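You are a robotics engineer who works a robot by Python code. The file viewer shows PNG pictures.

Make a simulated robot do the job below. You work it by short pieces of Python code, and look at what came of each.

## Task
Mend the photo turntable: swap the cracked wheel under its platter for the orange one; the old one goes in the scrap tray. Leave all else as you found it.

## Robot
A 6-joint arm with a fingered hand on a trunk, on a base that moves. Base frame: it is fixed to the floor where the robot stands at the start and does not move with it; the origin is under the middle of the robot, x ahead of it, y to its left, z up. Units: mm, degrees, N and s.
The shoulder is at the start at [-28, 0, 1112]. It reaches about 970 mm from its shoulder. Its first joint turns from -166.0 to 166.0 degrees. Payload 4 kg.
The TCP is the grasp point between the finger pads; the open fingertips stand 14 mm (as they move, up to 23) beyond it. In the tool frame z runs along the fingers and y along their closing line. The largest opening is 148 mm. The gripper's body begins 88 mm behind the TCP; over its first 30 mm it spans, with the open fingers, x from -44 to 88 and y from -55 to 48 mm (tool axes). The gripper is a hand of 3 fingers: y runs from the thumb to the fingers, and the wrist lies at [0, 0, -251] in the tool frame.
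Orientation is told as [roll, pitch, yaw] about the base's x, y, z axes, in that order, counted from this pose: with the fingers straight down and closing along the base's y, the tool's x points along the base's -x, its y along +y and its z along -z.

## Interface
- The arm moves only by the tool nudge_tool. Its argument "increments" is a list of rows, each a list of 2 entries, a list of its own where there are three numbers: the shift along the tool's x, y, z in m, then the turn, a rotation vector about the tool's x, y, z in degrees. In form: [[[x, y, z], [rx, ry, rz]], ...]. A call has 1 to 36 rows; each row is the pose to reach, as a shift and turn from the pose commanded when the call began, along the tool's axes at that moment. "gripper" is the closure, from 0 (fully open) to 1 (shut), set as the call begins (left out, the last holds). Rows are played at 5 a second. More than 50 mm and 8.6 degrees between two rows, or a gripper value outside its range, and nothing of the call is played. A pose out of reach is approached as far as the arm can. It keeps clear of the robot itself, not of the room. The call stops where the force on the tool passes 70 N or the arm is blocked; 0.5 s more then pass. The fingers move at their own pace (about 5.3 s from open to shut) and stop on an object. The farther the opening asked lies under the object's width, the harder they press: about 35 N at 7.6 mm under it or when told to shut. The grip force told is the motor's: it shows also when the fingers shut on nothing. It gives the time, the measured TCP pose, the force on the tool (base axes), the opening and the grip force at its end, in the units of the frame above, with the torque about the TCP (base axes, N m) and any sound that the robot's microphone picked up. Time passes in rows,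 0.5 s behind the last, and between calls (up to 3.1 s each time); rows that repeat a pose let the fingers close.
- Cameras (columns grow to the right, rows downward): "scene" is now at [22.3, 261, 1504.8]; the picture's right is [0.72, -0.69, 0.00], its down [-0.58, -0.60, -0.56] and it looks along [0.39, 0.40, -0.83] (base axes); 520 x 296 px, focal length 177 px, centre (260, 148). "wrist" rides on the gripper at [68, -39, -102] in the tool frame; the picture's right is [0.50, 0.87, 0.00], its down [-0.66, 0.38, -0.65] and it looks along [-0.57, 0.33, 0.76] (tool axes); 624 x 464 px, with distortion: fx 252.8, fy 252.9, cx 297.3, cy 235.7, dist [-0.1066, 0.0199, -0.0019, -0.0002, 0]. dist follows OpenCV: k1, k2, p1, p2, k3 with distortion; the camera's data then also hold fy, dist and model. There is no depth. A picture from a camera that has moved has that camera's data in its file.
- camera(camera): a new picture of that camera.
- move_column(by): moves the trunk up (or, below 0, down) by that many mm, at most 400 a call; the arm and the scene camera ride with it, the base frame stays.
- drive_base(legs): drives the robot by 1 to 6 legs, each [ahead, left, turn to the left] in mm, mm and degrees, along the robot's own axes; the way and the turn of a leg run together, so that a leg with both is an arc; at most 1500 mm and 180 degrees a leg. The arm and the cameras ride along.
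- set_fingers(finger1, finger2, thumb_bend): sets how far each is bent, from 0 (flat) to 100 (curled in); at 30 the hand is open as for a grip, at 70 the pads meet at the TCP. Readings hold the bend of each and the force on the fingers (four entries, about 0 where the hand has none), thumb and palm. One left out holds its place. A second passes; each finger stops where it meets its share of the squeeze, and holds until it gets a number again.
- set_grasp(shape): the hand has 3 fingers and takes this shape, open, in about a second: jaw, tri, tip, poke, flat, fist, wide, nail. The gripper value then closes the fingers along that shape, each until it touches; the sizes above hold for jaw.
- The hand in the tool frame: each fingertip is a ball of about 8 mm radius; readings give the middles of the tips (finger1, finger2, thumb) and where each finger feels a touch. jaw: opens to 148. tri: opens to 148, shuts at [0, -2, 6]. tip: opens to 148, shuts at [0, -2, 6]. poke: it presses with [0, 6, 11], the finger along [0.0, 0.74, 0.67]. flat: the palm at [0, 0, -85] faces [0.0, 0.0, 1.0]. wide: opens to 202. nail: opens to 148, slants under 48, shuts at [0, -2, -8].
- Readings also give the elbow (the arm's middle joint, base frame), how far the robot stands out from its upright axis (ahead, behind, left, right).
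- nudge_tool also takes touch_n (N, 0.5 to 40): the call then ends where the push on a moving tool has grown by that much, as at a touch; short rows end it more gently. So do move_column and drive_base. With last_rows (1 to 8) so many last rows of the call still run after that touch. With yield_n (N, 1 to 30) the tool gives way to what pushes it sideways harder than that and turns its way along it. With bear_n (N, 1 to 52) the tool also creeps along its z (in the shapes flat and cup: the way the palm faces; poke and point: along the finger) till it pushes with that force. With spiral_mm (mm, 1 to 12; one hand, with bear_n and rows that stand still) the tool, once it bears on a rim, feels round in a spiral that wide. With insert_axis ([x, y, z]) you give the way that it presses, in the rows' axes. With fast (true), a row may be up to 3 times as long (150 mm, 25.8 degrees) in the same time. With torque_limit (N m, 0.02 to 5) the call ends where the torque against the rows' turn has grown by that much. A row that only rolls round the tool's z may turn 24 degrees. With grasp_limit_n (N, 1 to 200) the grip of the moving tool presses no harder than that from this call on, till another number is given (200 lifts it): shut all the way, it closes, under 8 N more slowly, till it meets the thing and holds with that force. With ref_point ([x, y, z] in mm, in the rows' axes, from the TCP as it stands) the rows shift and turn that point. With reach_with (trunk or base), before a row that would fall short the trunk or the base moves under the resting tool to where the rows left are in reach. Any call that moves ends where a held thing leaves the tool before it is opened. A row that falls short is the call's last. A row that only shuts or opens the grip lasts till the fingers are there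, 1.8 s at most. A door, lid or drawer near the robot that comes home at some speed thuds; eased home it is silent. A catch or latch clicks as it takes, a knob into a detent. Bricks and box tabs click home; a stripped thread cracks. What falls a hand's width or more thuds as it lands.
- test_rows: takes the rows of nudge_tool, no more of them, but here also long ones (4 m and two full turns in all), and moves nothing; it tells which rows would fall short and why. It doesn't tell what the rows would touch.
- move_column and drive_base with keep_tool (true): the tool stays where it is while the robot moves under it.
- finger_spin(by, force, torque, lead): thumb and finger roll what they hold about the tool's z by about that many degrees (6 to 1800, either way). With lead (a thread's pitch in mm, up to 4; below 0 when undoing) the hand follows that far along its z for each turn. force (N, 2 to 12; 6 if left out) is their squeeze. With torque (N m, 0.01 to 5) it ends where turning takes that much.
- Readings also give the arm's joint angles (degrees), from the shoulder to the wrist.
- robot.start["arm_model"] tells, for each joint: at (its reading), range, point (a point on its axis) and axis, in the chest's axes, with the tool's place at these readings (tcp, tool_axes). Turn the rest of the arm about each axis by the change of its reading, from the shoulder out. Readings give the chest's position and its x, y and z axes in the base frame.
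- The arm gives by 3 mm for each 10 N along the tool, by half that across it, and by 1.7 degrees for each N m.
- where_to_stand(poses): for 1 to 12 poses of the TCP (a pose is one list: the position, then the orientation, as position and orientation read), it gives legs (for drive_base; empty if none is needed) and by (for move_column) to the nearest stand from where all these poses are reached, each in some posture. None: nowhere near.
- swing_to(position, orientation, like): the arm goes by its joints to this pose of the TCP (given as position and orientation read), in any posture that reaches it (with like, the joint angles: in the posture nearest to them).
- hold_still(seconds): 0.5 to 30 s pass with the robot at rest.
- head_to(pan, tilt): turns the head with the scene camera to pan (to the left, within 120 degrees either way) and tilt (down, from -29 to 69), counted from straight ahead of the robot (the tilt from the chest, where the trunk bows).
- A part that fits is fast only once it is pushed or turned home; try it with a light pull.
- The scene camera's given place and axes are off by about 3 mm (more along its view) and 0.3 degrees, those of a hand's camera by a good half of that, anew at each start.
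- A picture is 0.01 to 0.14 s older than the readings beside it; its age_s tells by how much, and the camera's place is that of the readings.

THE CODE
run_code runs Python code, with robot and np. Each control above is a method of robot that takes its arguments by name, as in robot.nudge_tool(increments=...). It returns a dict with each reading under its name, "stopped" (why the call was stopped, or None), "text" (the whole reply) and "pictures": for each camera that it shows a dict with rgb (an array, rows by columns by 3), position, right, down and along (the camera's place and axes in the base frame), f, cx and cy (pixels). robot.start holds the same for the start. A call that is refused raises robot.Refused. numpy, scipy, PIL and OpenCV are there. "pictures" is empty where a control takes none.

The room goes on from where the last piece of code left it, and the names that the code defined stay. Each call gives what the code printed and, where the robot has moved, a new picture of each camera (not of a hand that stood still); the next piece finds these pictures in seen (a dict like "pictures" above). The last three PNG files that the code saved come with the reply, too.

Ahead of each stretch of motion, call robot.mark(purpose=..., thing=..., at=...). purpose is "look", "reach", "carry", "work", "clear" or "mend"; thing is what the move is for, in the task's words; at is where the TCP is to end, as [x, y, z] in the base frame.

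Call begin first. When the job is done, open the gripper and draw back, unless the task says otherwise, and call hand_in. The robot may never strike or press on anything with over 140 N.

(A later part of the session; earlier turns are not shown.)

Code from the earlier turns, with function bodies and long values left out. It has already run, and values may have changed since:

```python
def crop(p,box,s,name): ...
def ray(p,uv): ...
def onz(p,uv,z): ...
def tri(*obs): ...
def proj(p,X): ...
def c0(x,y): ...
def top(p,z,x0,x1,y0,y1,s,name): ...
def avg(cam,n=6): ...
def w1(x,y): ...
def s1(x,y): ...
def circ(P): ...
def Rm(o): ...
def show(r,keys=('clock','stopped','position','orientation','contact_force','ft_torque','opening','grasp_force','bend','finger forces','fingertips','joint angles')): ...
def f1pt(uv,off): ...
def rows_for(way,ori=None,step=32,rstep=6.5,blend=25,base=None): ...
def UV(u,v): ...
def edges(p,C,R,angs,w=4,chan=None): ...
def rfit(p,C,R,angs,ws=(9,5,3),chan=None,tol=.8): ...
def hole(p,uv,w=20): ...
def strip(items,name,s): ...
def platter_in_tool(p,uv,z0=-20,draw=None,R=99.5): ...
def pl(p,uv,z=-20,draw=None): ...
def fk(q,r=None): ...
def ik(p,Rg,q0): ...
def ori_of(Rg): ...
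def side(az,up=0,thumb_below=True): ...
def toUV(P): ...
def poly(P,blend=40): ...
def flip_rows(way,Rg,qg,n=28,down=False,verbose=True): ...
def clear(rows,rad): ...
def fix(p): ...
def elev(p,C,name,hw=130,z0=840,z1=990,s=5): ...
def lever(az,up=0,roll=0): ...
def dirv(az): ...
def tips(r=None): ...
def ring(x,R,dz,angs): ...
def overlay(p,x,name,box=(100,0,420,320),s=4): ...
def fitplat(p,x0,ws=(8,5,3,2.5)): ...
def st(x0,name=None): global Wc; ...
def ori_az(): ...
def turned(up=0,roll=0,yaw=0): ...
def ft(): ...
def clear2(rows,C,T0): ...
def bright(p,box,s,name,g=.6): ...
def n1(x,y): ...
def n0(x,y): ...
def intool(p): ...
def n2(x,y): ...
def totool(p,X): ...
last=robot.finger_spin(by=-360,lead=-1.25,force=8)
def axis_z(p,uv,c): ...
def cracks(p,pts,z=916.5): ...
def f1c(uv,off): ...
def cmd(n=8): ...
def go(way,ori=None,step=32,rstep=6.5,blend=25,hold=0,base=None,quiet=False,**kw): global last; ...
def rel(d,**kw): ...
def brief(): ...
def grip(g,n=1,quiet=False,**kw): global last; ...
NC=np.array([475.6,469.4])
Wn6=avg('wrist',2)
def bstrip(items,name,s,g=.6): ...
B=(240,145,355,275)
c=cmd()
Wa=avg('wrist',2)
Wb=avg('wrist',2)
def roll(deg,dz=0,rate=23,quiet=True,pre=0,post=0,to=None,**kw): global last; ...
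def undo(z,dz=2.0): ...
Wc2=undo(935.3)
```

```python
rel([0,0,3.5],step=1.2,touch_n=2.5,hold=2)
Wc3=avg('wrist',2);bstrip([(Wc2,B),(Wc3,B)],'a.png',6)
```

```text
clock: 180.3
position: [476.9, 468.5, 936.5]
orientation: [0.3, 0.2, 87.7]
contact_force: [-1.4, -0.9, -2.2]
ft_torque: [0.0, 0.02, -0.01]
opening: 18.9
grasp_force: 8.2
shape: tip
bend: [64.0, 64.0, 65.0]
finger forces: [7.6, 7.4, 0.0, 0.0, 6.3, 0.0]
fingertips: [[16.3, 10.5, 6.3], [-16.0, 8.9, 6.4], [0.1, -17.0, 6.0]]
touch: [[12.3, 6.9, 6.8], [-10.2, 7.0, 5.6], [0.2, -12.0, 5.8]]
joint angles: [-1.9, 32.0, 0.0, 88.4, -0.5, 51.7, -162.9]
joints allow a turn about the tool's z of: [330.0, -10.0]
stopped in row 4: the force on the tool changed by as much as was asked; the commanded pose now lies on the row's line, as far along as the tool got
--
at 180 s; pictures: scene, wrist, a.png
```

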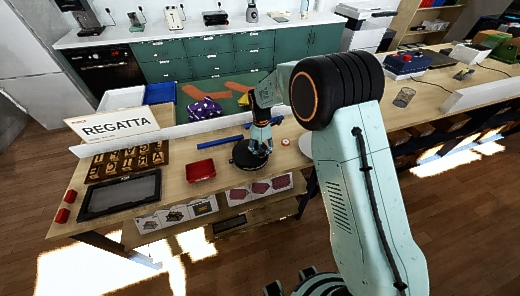

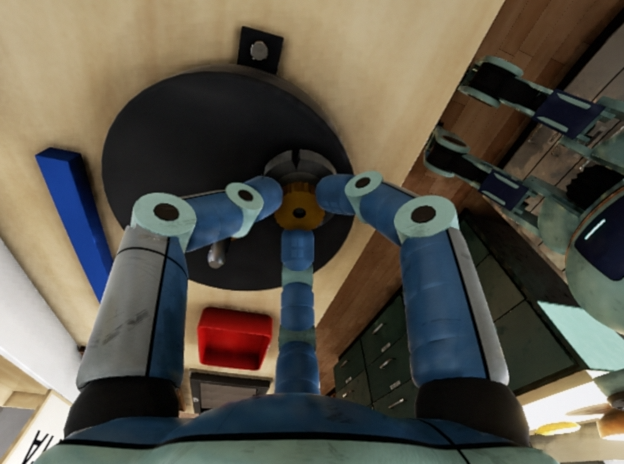

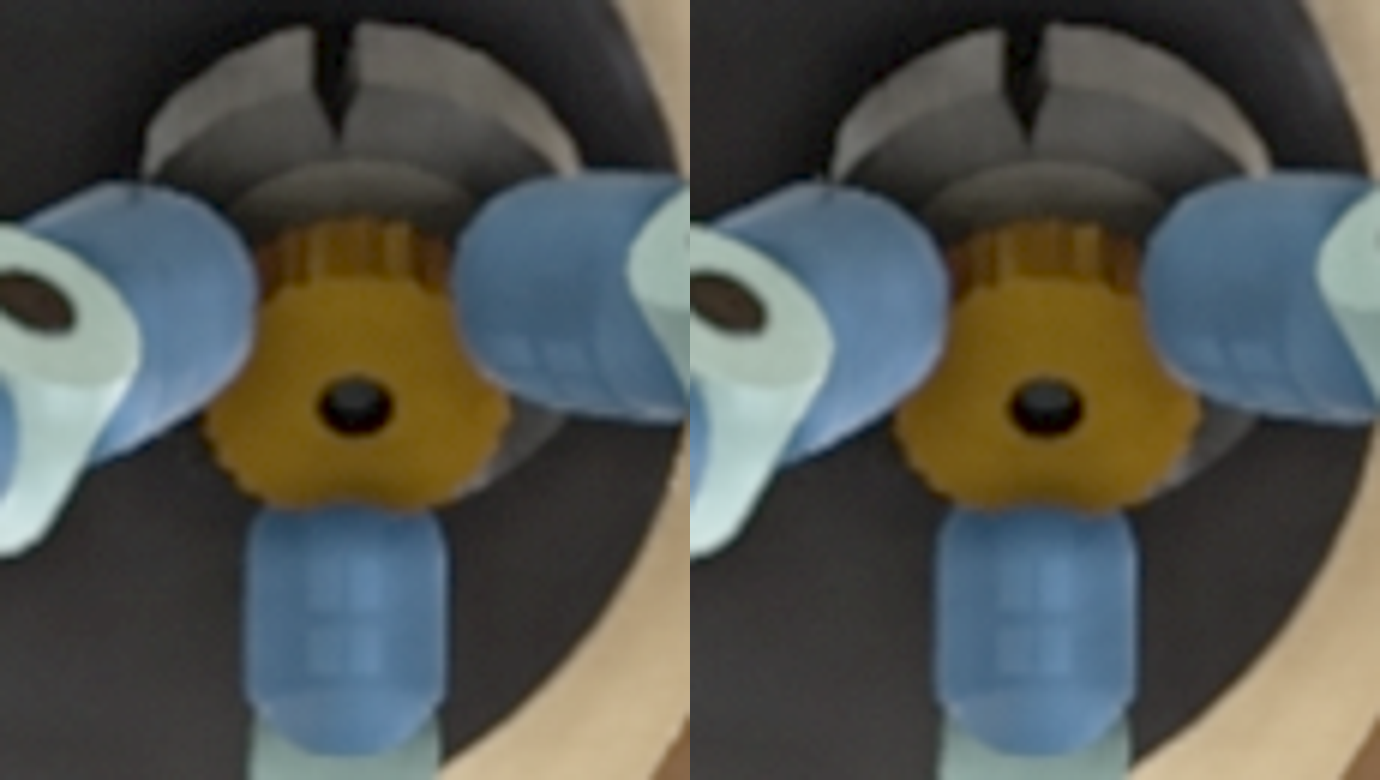

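```python
ims=[]
for z in (936.0,937.0):
    ims.append((undo(z,3.6),B))
    if last['mean force'][2]>-1.3 or last['stopped']: break
bstrip(ims,'a.png',6)
```

```text
184.8 [477.0, 469.6, 938.2] yaw [0.2, 0.0, 122.0] F [-0.3, 0.0, -0.3] M [-0.04, -0.01, 0.02] op 33.7 ff [0.0, 0.0, 0.0] q6 162.7 []
186.3 [477.0, 469.1, 938.3] yaw [0.1, -0.1, 122.3] F [0.02, -0.07, 0.09] M [-0.01, 0.0, -0.03] op 22.8 ff [5.0, 4.7, 4.3] q6 162.3 []
190.6 [476.5, 469.1, 939.7] yaw [0.1, 0.1, 88.2] F [-0.99, -1.64, -3.19] M [0.01, 0.03, -0.04] op 22.0 ff [6.6, 5.5, 5.6] q6 -163.5 []
[[16.1, 8.9, 5.8], [-15.8, 10.0, 5.2], [0.6, -17.4, 6.0]] [[12.0, 4.4, 6.3], [-11.3, 7.7, 7.1], [-1.1, -12.8, 6.8]]
195.5 [475.7, 468.3, 936.9] yaw [0.0, -0.2, 121.6] F [0.1, 0.5, 0.6] M [-0.01, 0.0, -0.02] op 33.7 ff [0.0, 0.0, 0.1] q6 162.8 []
196.8 [475.4, 468.3, 936.5] yaw [0.0, -0.2, 121.6] F [-0.34, 0.35, 0.05] M [0.01, 0.0, -0.05] op 21.0 ff [5.1, 5.9, 5.0] q6 162.8 []
200.9 [475.5, 469.4, 937.1] yaw [0.2, -0.1, 87.7] F [-1.4, -0.85, -3.45] M [-0.01, 0.02, 0.01] op 20.9 ff [6.5, 7.0, 5.8] q6 -163.1 []
[[15.9, 8.6, 5.8], [-16.4, 9.3, 5.7], [-0.1, -17.3, 6.3]] [[12.2, 5.7, 6.0], [-11.1, 7.2, 6.3], [-0.9, -13.3, 6.0]]
at 201 s; pictures: scene, wrist, a.png
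```

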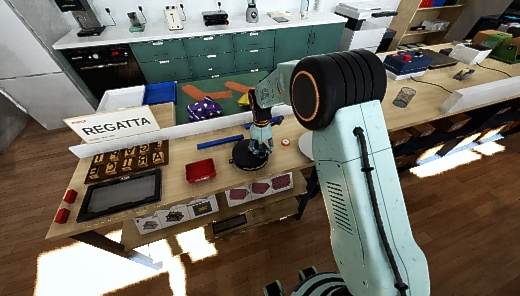

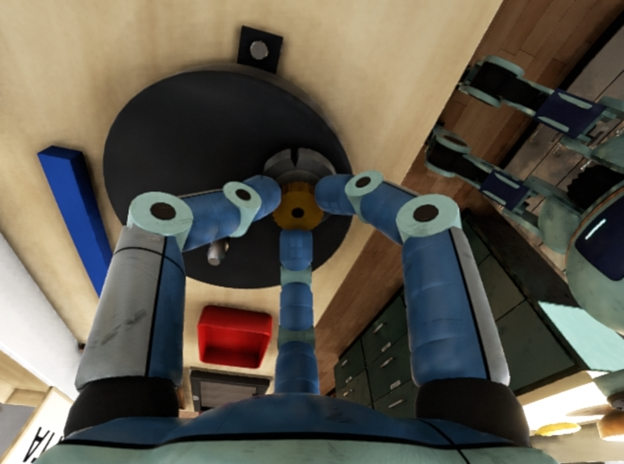

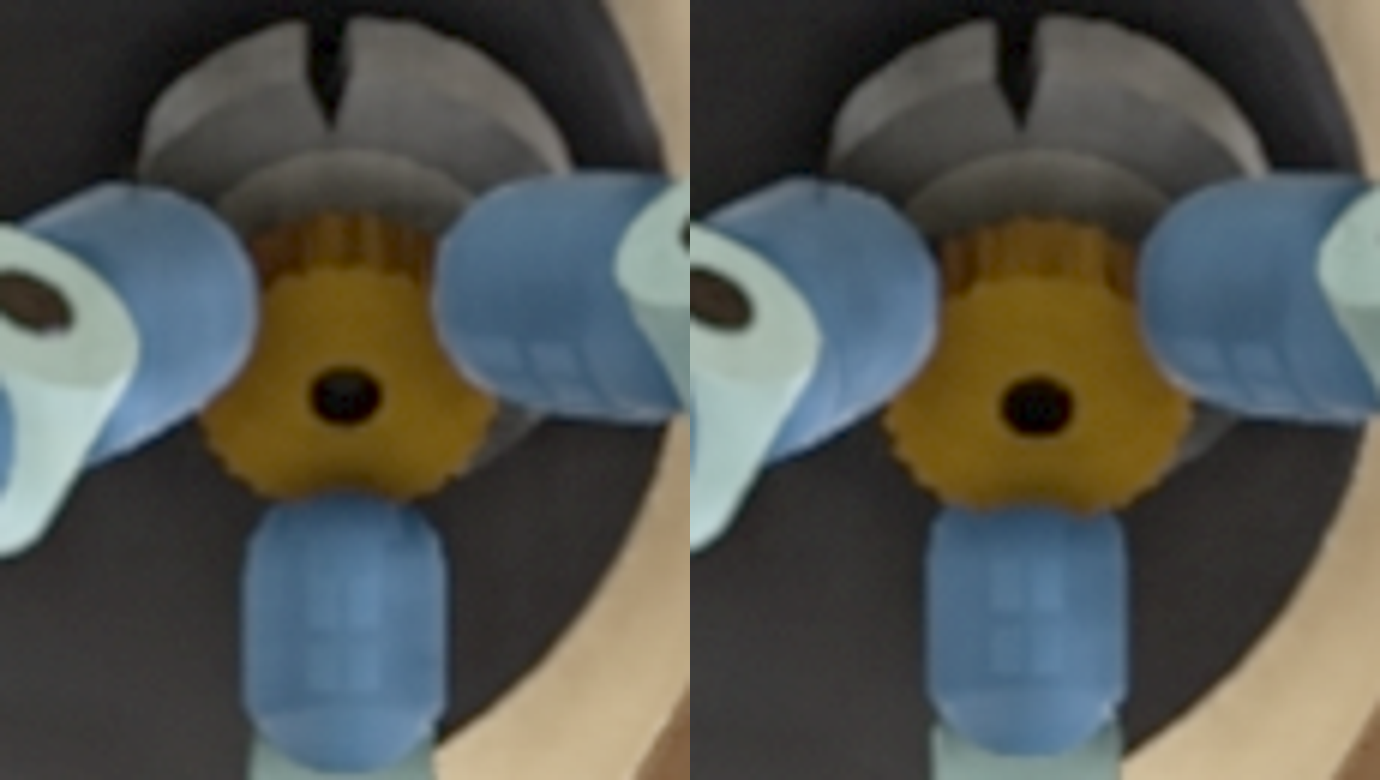

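```python
ims=[]
for z in (937.3,938.3):
    ims.append((undo(z,3.6),B))
    if last['mean force'][2]>-1.3 or last['stopped']: break
bstrip(ims,'a.png',6)
```

```text
205.8 [475.1, 469.0, 938.5] yaw [0.1, -0.3, 121.5] F [-0.1, -0.1, 0.6] M [0.02, 0.02, -0.02] op 33.9 ff [0.0, 0.0, 0.0] q6 163.0 []
207.1 [474.9, 469.0, 937.6] yaw [0.1, -0.3, 121.6] F [-0.08, 0.04, -0.02] M [-0.02, -0.01, -0.02] op 23.0 ff [7.0, 7.4, 6.8] q6 162.9 []
211.2 [476.0, 470.2, 941.7] yaw [0.3, -0.1, 87.7] F [-0.2, 0.09, -0.56] M [0.01, 0.02, 0.0] op 23.7 ff [6.8, 6.7, 6.9] q6 -163.0 []
[[16.3, 9.0, 4.5], [-14.9, 9.1, 4.4], [-0.5, -19.1, 4.5]] [[12.0, 4.1, 4.2], [-9.7, 7.4, 5.3], [-1.2, -13.2, 5.2]]
at 211 s; pictures: scene, wrist, a.png
```

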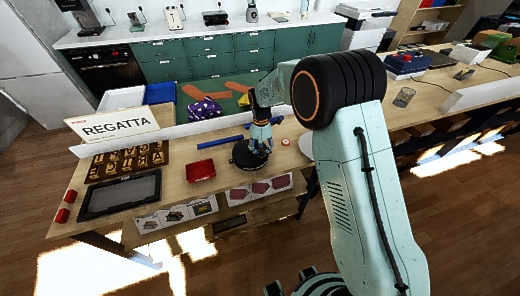

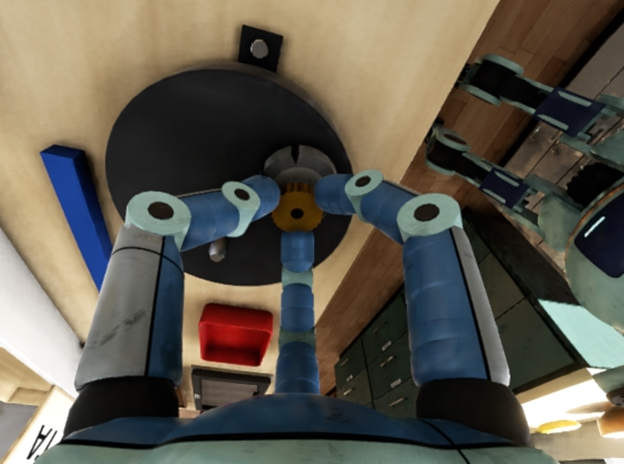

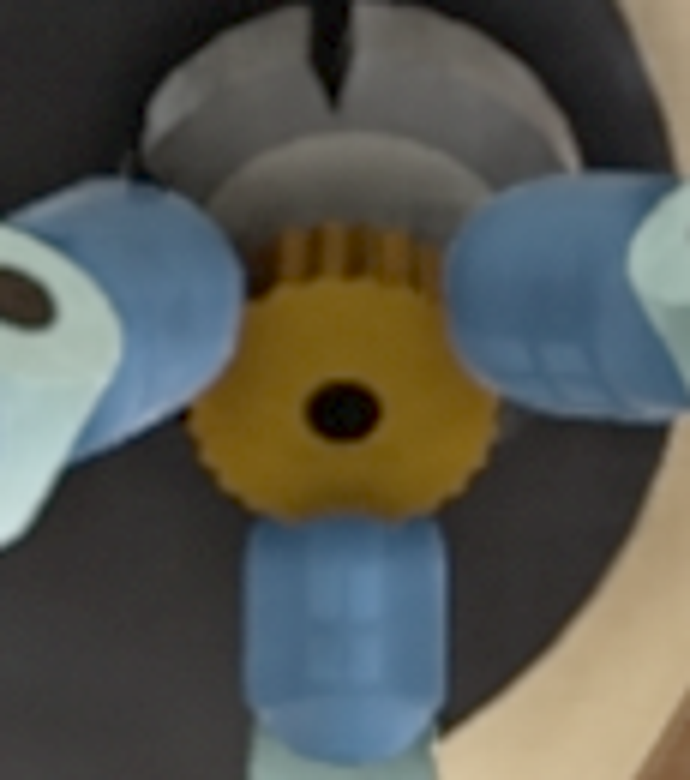

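```python
robot.mark(purpose='carry',thing='thumb nut',at=[475,365,876])
go([[*NC,960]],step=4,touch_n=2.5,quiet=True)
Wd=avg('wrist',4);bright(Wd,(220,120,380,270),7,'a.png')
```

```text
212.9 [476.9, 470.0, 960.9] yaw [0.3, -0.1, 87.4] F [-0.2, 0.2, -0.3] M [-0.01, 0.0, -0.01] op 23.8 ff [6.6, 7.2, 6.7] q6 -162.9 []
at 213 s; pictures: scene, wrist, a.png
```

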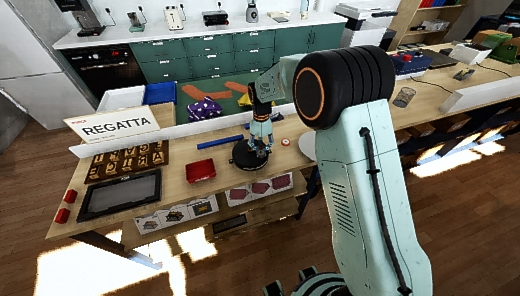

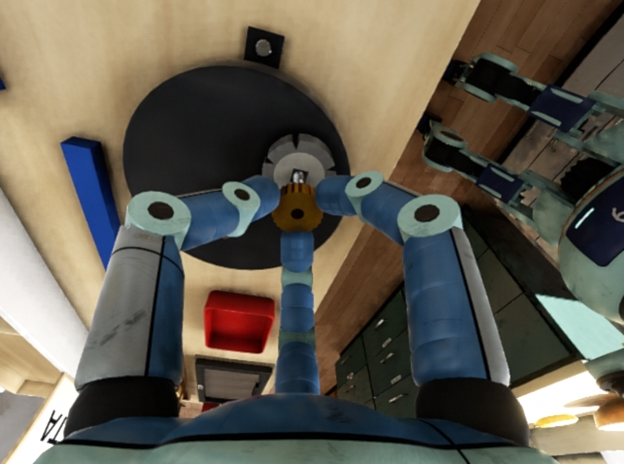

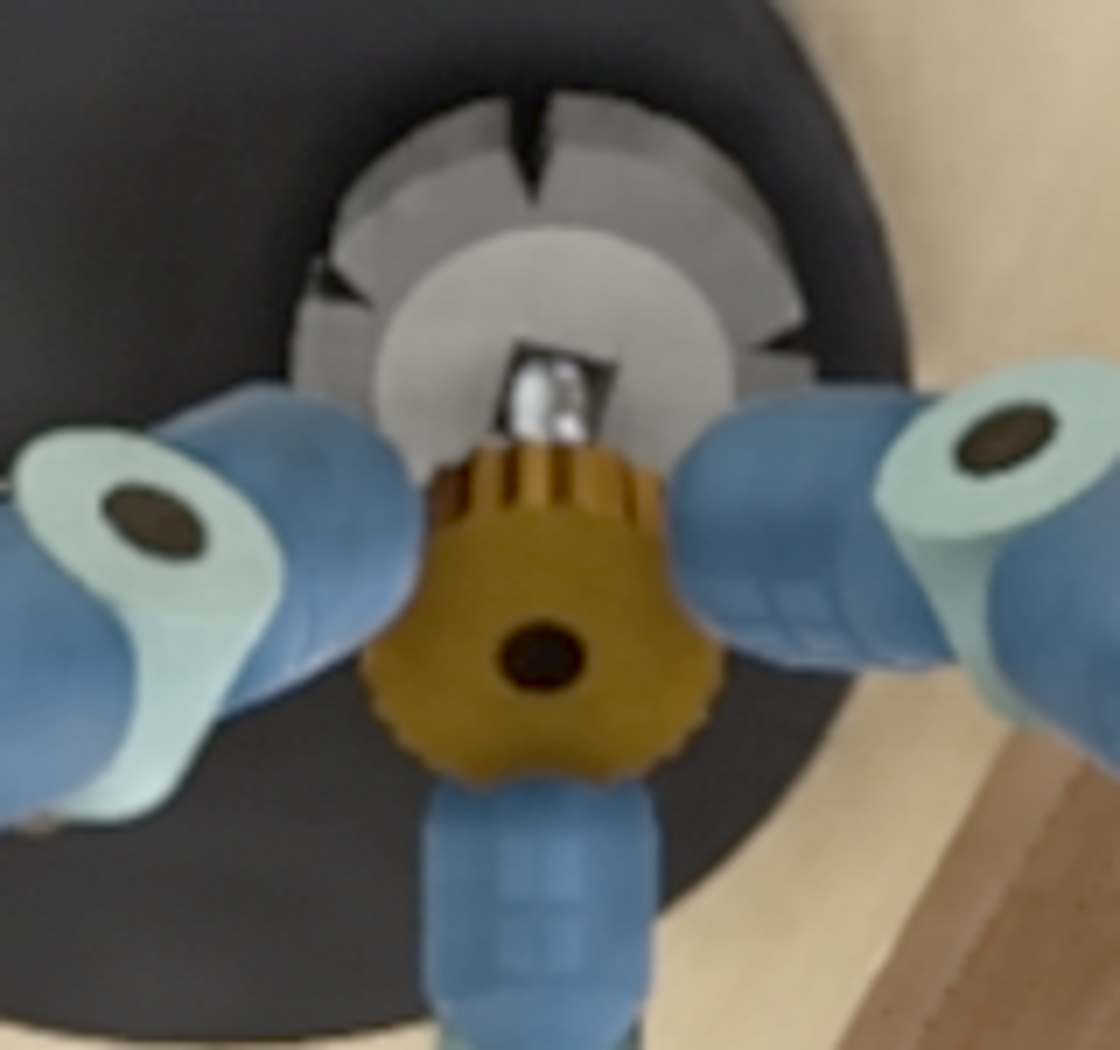

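```python
NS=np.array([475,365.])
go([[*NS,962],[*NS,886]],[0,0,-15],step=22,rstep=8,blend=35,quiet=True)
go([[*NS,868]],step=2.5,touch_n=1.5)
We=avg('wrist',2);bstrip([(We,B)],'a.png',6)
```

```text
216.4 [475.0, 364.3, 886.8] yaw [0.0, 0.0, -14.8] F [-0.6, -0.5, 0.0] M [0.01, -0.03, -0.03] op 23.5 ff [6.4, 6.0, 6.4] q6 -72.8 []
clock: 218.4
position: [475.4, 365.1, 873.2]
orientation: [0.0, 0.0, -14.8]
contact_force: [-0.1, -0.4, 0.3]
ft_torque: [0.06, -0.01, 0.03]
opening: 23.6
grasp_force: 8.1
shape: tip
bend: [65.0, 65.0, 63.0]
finger forces: [6.9, 6.8, 0.0, 0.1, 6.9, 0.1]
fingertips: [[15.7, 9.2, 5.1], [-14.9, 9.4, 5.3], [0.1, -17.9, 4.5]]
touch: [[11.9, 5.3, 5.0], [-10.0, 6.4, 4.4], [-0.6, -13.2, 5.8]]
joint angles: [9.0, 35.4, 0.0, 94.4, 1.9, 42.0, -72.9]
joints allow a turn about the tool's z of: [240.0, -100.0]
stopped in row 8: the force on the tool changed by as much as was asked; the commanded pose now lies on the row's line, as far along as the tool got
--
at 218 s; pictures: scene, wrist, a.png
```

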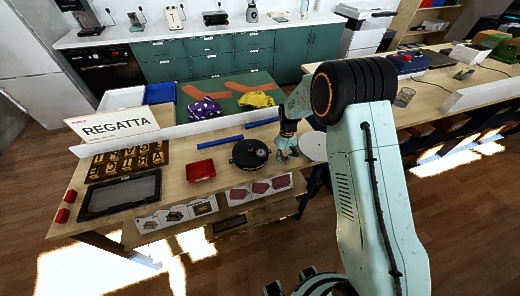

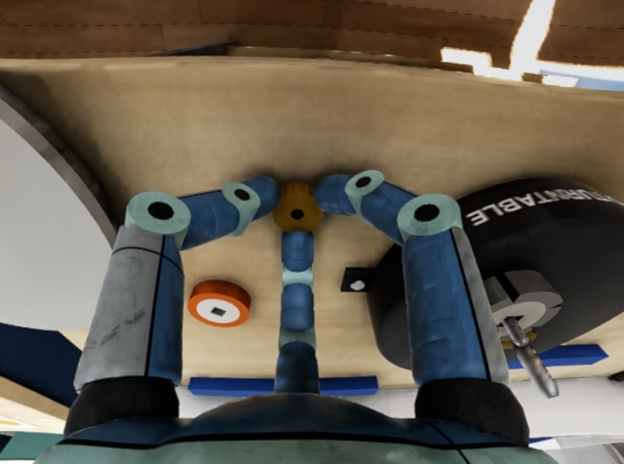

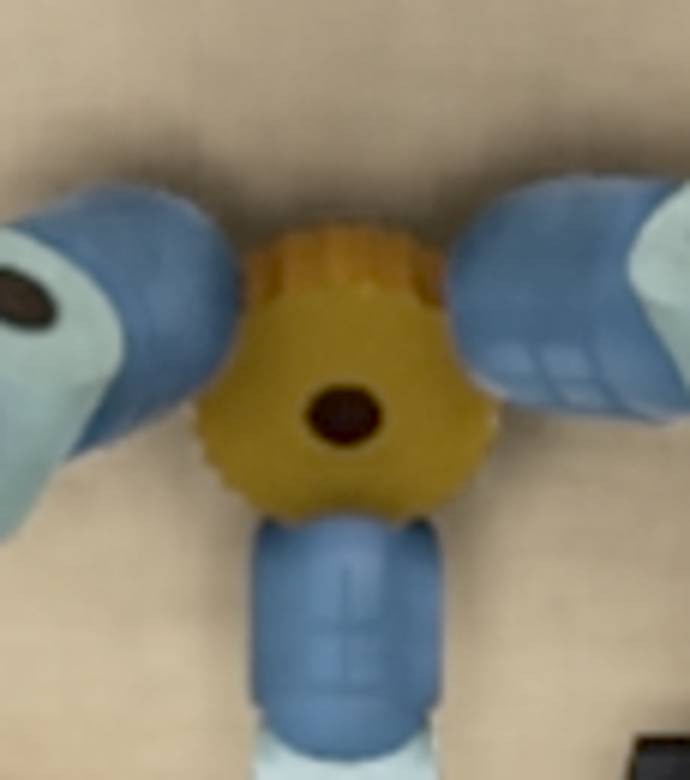

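```python
robot.mark(purpose='clear',thing='thumb nut',at=[475,365,955])
grip(0.76,n=2,quiet=True)
robot.mark(purpose='reach',thing='cracked wheel',at=[475.6,469.4,918])
go([[*NS,960],[*NC,960],[*NC,950]],[0,0,-25],step=24,blend=30,gripper=0.58,quiet=True)
Wf=avg('wrist',5);bright(Wf,(240,125,360,235),10,'a.png')
```

```text
219.8 [475.4, 365.1, 873.0] yaw [0.0, 0.0, -14.8] F [0.09, 0.26, 0.38] M [0.02, -0.03, 0.01] op 36.1 ff [0.0, 0.1, 0.0] q6 -72.9 []
222.2 [475.1, 468.7, 950.1] yaw [0.0, -0.1, -25.1] F [0.7, -0.2, -0.9] M [0.01, 0.0, -0.05] op 63.1 ff [0.0, 0.1, 0.1] q6 -50.3 []
at 222 s; pictures: scene, wrist, a.png
```

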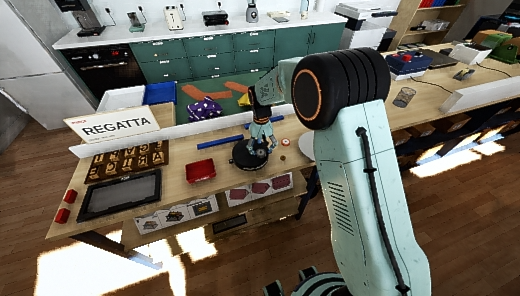

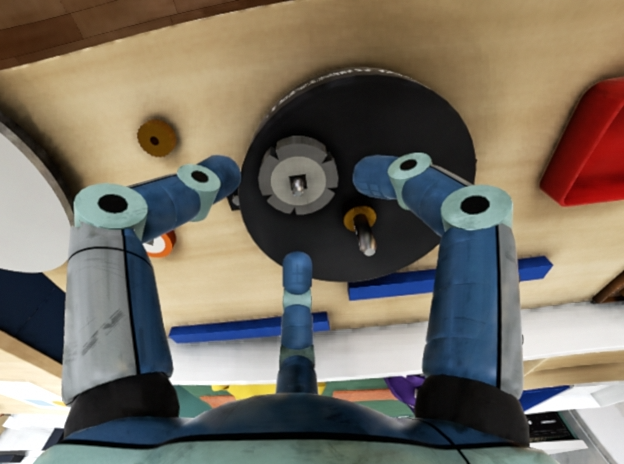

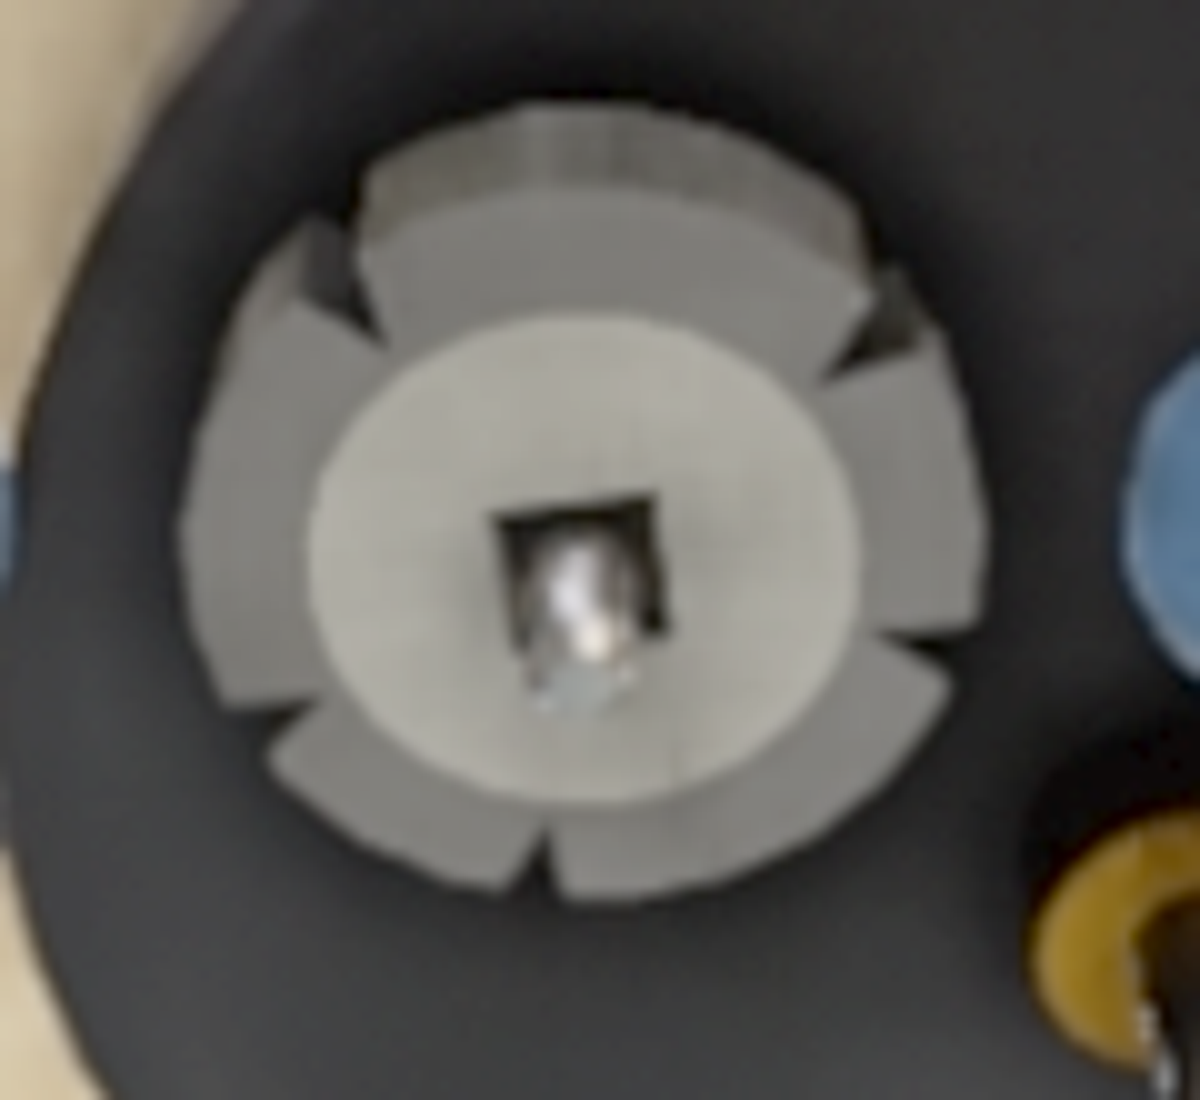

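```python
def sq(p,pts,z):
    P=np.array([onz(p,q,z) for q in pts])[:,:2];c=P.mean(0);v=(P-c)@[1,1j]
    return c,round(float(np.abs(v).mean()*2**.5),2),round(float((np.degrees(np.angle((v**4).sum()))/4+45)%90),1)
print('old hole',sq(fix(Wf),[(240+x/10,125+y/10) for x,y in [(490,514),(656,490),(673,636),(516,659)]],917))
print('new hole',sq(fix(Wn6),[(577,45),(583.5,59),(565,73),(558,62)],873))
crop(Wn6,(510,0,624,110),8,'b.png');crop(Wa,(480,135,560,205),12,'c.png')
go([[*NC,919]],step=8,touch_n=2,quiet=True)
grip(1,n=2,grasp_limit_n=10)
Wg=avg('wrist',3)
robot.mark(purpose='carry',thing='cracked wheel',at=[431,731,878])
go([[*NC,958]],step=5,touch_n=5)
Wh=avg('wrist',3);bstrip([(Wg,B),(Wh,B)],'a.png',6)
```

```text
old hole (array([473.91, 468.82]), 9.68, 13.5)
new hole (array([577.1 , 331.47]), 9.72, 65.7)
224.0 [476.2, 468.2, 919.3] yaw [0.0, -0.2, -25.1] F [0.2, 0.2, -0.1] M [0.0, 0.0, -0.02] op 63.1 ff [0.0, 0.0, 0.0] q6 -50.3 []
clock: 225.8
position: [476.1, 467.9, 919.3]
orientation: [0.0, -0.2, -25.1]
contact_force: [-1.1, -0.4, 0.1]
mean force: [-0.09, -0.33, 0.23]
ft_torque: [0.0, -0.01, -0.02]
opening: 40.3
grasp_force: 10.1
shape: tip
bend: [59.0, 59.0, 60.0]
finger forces: [8.3, 8.1, 0.0, 0.0, 9.8, 0.0]
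fingertips: [[25.1, 15.5, 6.6], [-24.1, 15.3, 5.1], [-0.3, -26.4, 6.5]]
touch: [[21.5, 13.0, 6.9], [-20.0, 11.9, 5.2], [0.1, -21.6, 5.8]]
joint angles: [-1.7, 33.1, 0.0, 89.5, -0.5, 49.1, -50.3]
joints allow a turn about the tool's z of: [220.0, -120.0]
--
clock: 228.2
position: [476.0, 470.1, 957.3]
orientation: [0.1, -0.2, -25.1]
contact_force: [-0.5, 0.4, 0.4]
ft_torque: [0.03, 0.0, 0.0]
opening: 41.3
grasp_force: 9.2
shape: tip
bend: [58.0, 59.0, 60.0]
finger forces: [8.7, 8.6, 0.1, 0.1, 9.1, 0.1]
fingertips: [[25.4, 16.0, 6.3], [-25.0, 14.8, 4.8], [-0.1, -26.5, 5.2]]
touch: [[19.8, 13.3, 5.9], [-20.6, 11.8, 5.2], [0.6, -22.1, 4.9]]
joint angles: [-1.9, 30.0, 0.0, 88.0, -0.4, 53.7, -50.1]
joints allow a turn about the tool's z of: [220.0, -120.0]
--
at 228 s; pictures: scene, wrist, b.png, c.png, a.png
```

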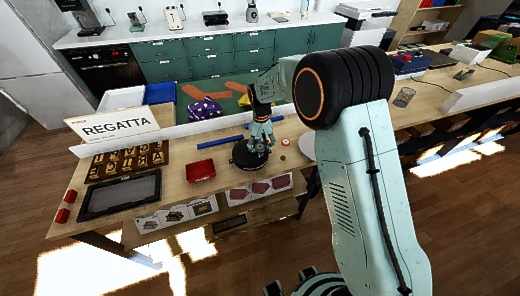

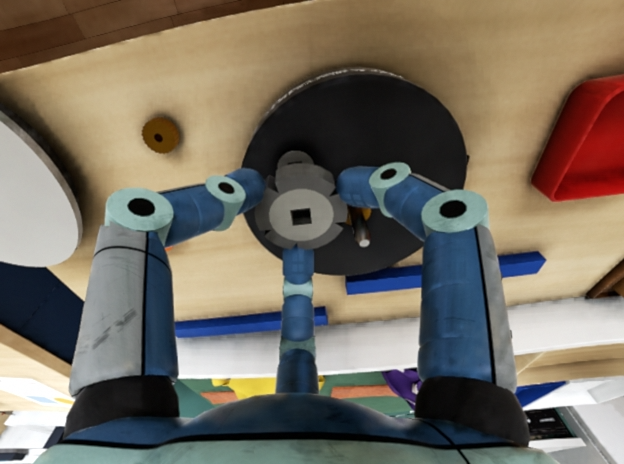

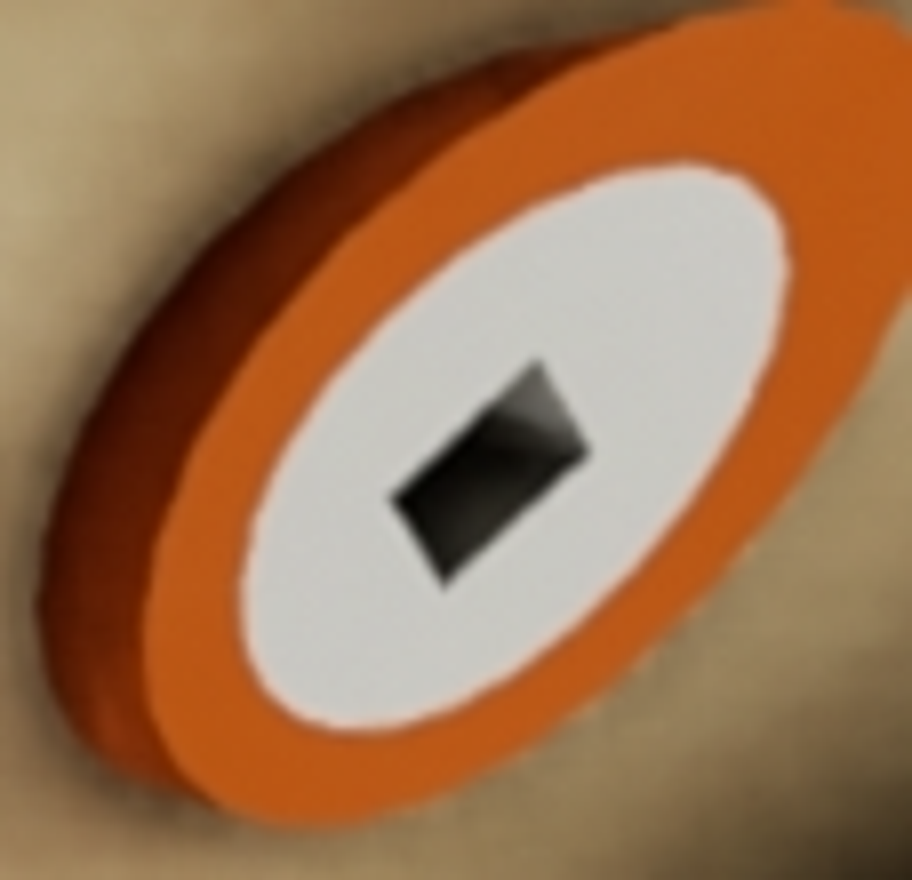

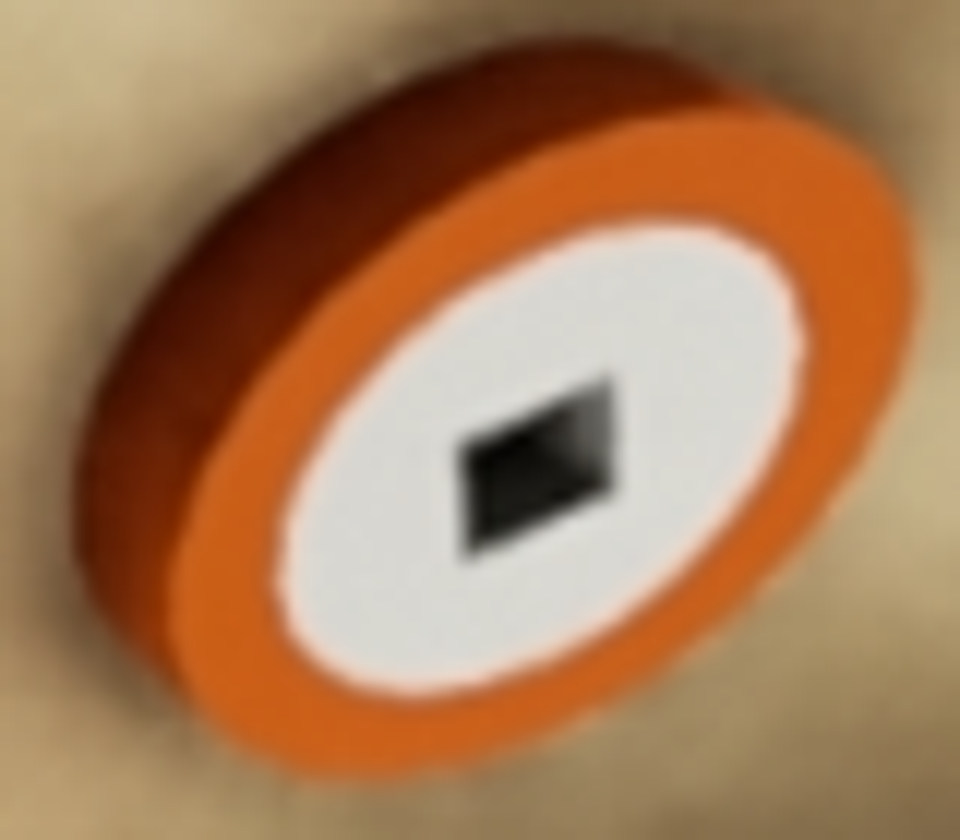

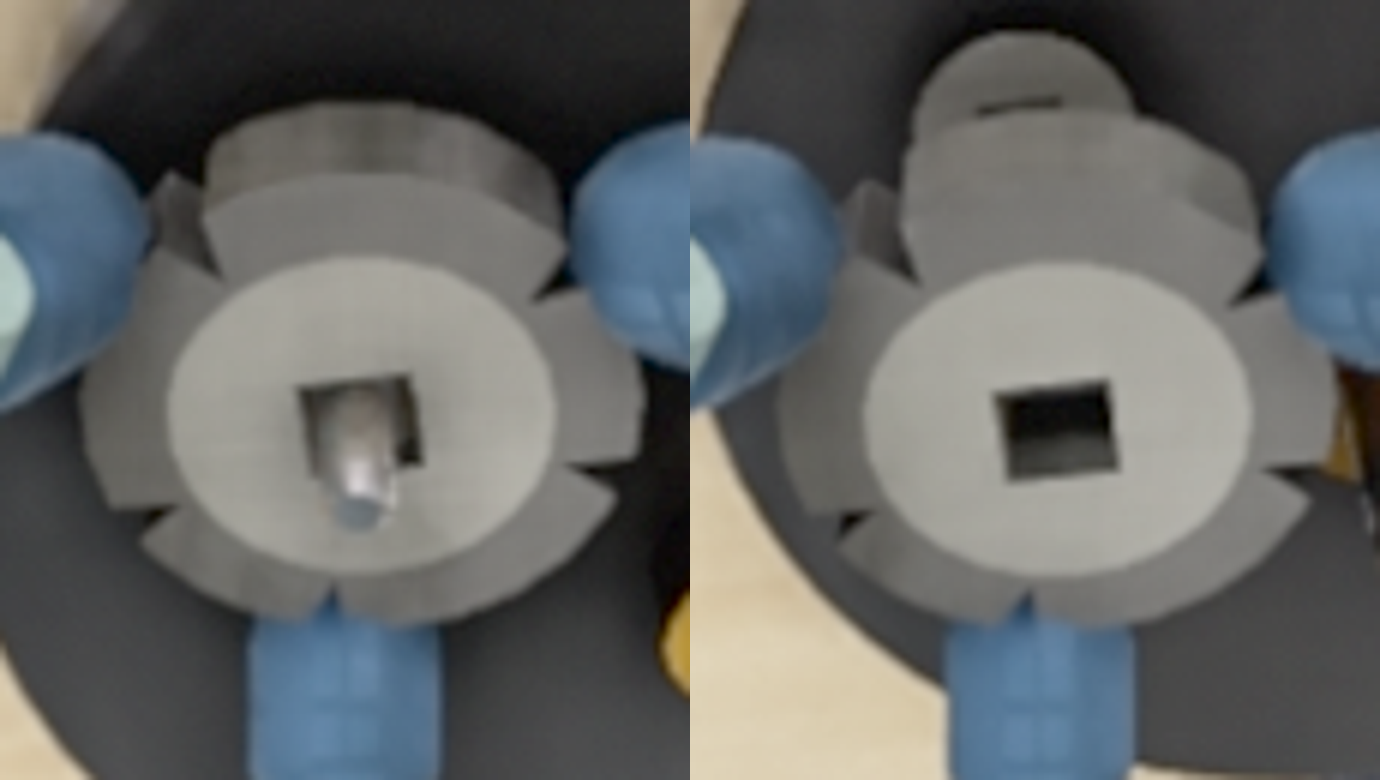

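```python
print('new hole',sq(fix(Wn6),[(510+x/8,y/8) for x,y in [(539,356),(592,453),(444,590),(388,497)]],872),sq(fix(Wa),[(480+x/12,135+y/12) for x,y in [(456,441),(613,372),(617,491),(464,562)]],872))
go([[455,530,968],[421,729,960],[421,729,925]],[0,0,-17],step=28,blend=30,quiet=True)
Wi=avg('wrist',3);bright(Wi,(170,80,430,300),5,'a.png');bright(Wd,(190,275,290,365),10,'b.png')
```

```text
new hole (array([577.5 , 330.46]), 9.76, 69.4) (array([577.16, 331.45]), 9.65, 69.9)
231.2 [422.4, 730.3, 924.6] yaw [0.2, 0.0, -17.2] F [-0.2, -0.2, 0.7] M [-0.01, -0.02, 0.04] op 40.2 ff [9.2, 8.2, 9.3] q6 -31.1 []
at 231 s; pictures: scene, wrist, a.png, b.png
```

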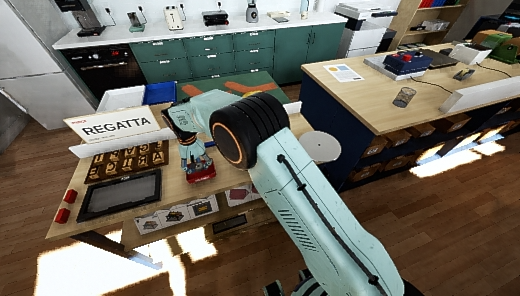

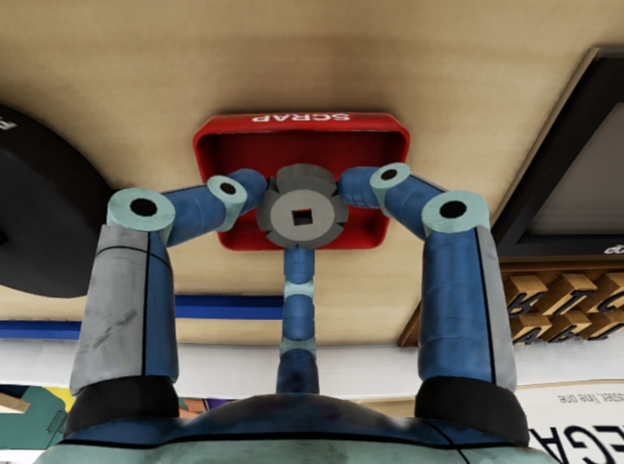

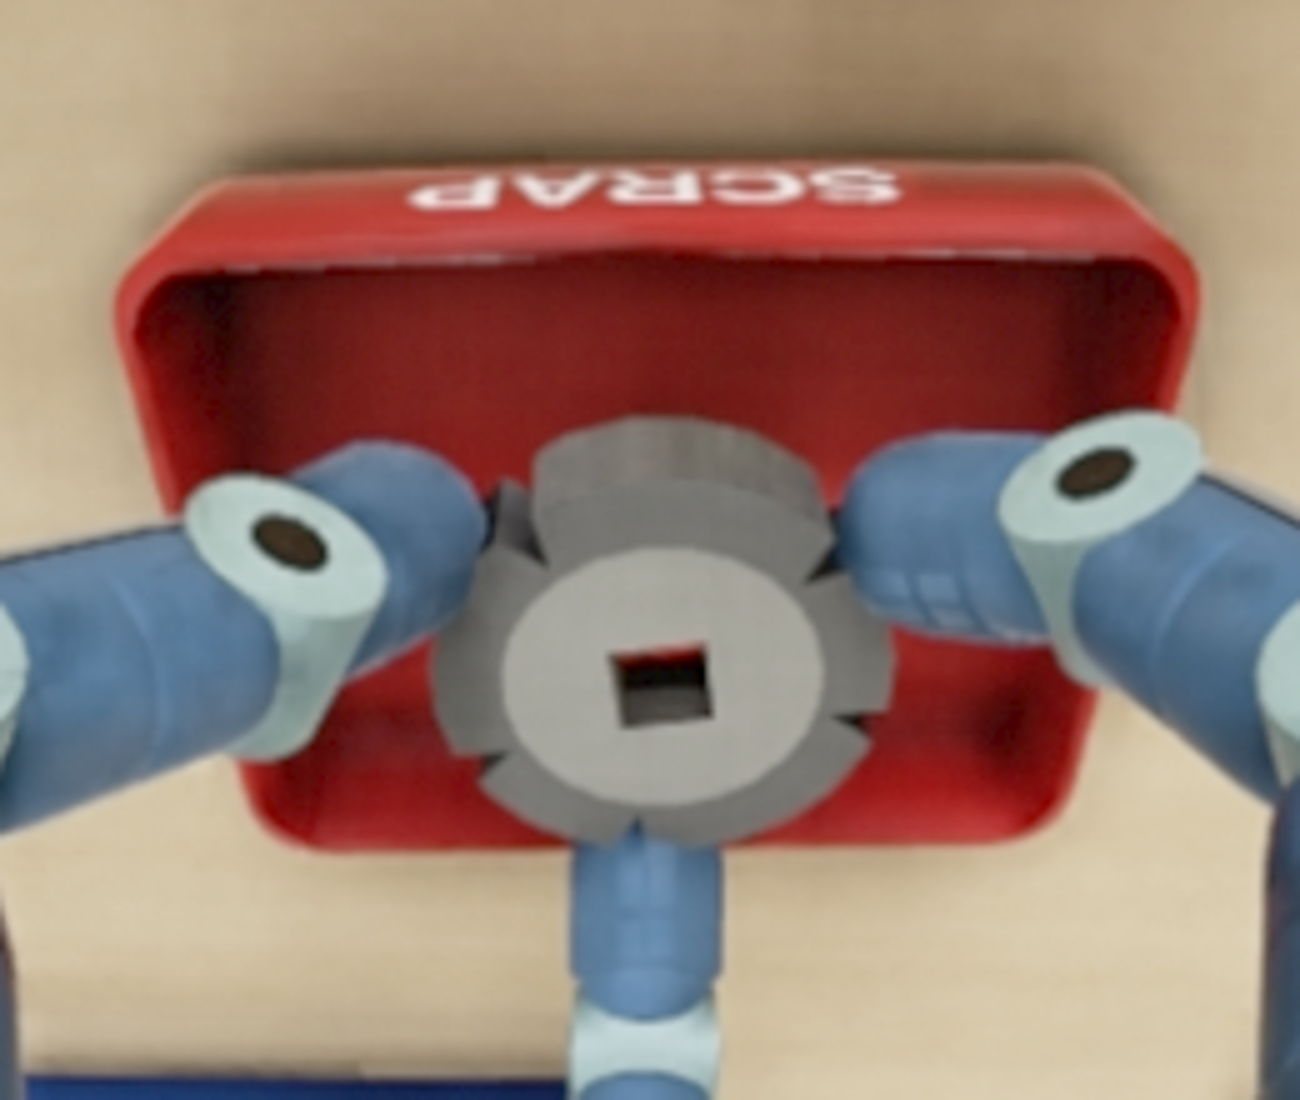

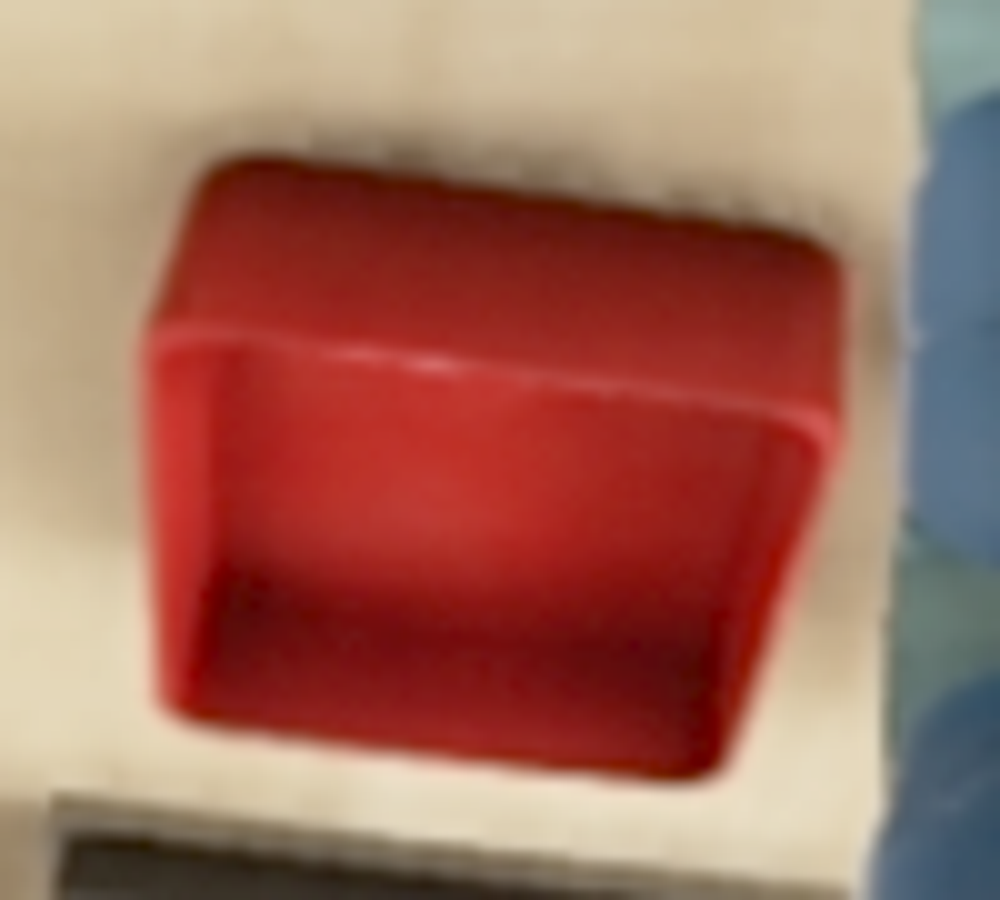

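```python
Gi,Gd=fix(Wi),fix(Wd)
def i5(x,y): return (170+x/5,80+y/5)
def d10(x,y): return (190+x/10,275+y/10)
for a,b in (((135,275),(828,418)),((1180,255),(722,775)),((280,835),(160,338)),((1055,825),(168,712))): print(tri((Gi,i5(*a)),(Gd,d10(*b))))
for z in (892,896):
    print(z,toUV([onz(Gi,i5(*a),z) for a in [(650,255),(400,847),(900,842),(160,430),(1165,380)]])-toUV(last['position']))
```

```text
(array([405.69, 671.07, 888.03]), [0.5, 0.5])
(array([377.25, 781.48, 886.88]), [0.6, 0.6])
(array([486.59, 691.25, 889.34]), [0.9, 0.9])
(array([460.7 , 805.38, 885.96]), [0.1, 0.1])
892 [[-32.6    2.1  -32.6 ]
 [ 52.41 -34.07 -32.6 ]
 [ 51.68  39.23 -32.6 ]
 [-13.61 -53.8  -32.6 ]
 [-19.56  59.91 -32.6 ]]
896 [[-33.91   2.05 -28.6 ]
 [ 48.55 -33.04 -28.6 ]
 [ 47.83  38.06 -28.6 ]
 [-15.49 -52.18 -28.6 ]
 [-21.26  58.12 -28.6 ]]
at 231 s; pictures: none, as the robot has not moved
```

```python
go([[420.5,732,887.5]],step=8,touch_n=1.5,quiet=True)
robot.mark(purpose='clear',thing='cracked wheel',at=[421,731,970])
grip(0.665,n=2,quiet=True)
Wj=avg('wrist',1);bright(Wj,(170,80,430,300),4,'a.png')
```

```text
233.4 [422.7, 730.7, 887.2] yaw [0.2, -0.1, -17.2] F [-0.6, 0.4, -0.1] M [-0.01, 0.01, 0.03] op 39.9 ff [9.5, 8.3, 8.9] q6 -30.8 []
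234.6 [422.7, 730.7, 887.4] yaw [0.2, -0.1, -17.2] F [0.0, -0.03, 0.2] M [-0.01, 0.0, 0.0] op 49.5 ff [0.1, 0.1, 0.0] q6 -30.8 []
at 235 s; pictures: scene, wrist, a.png
```

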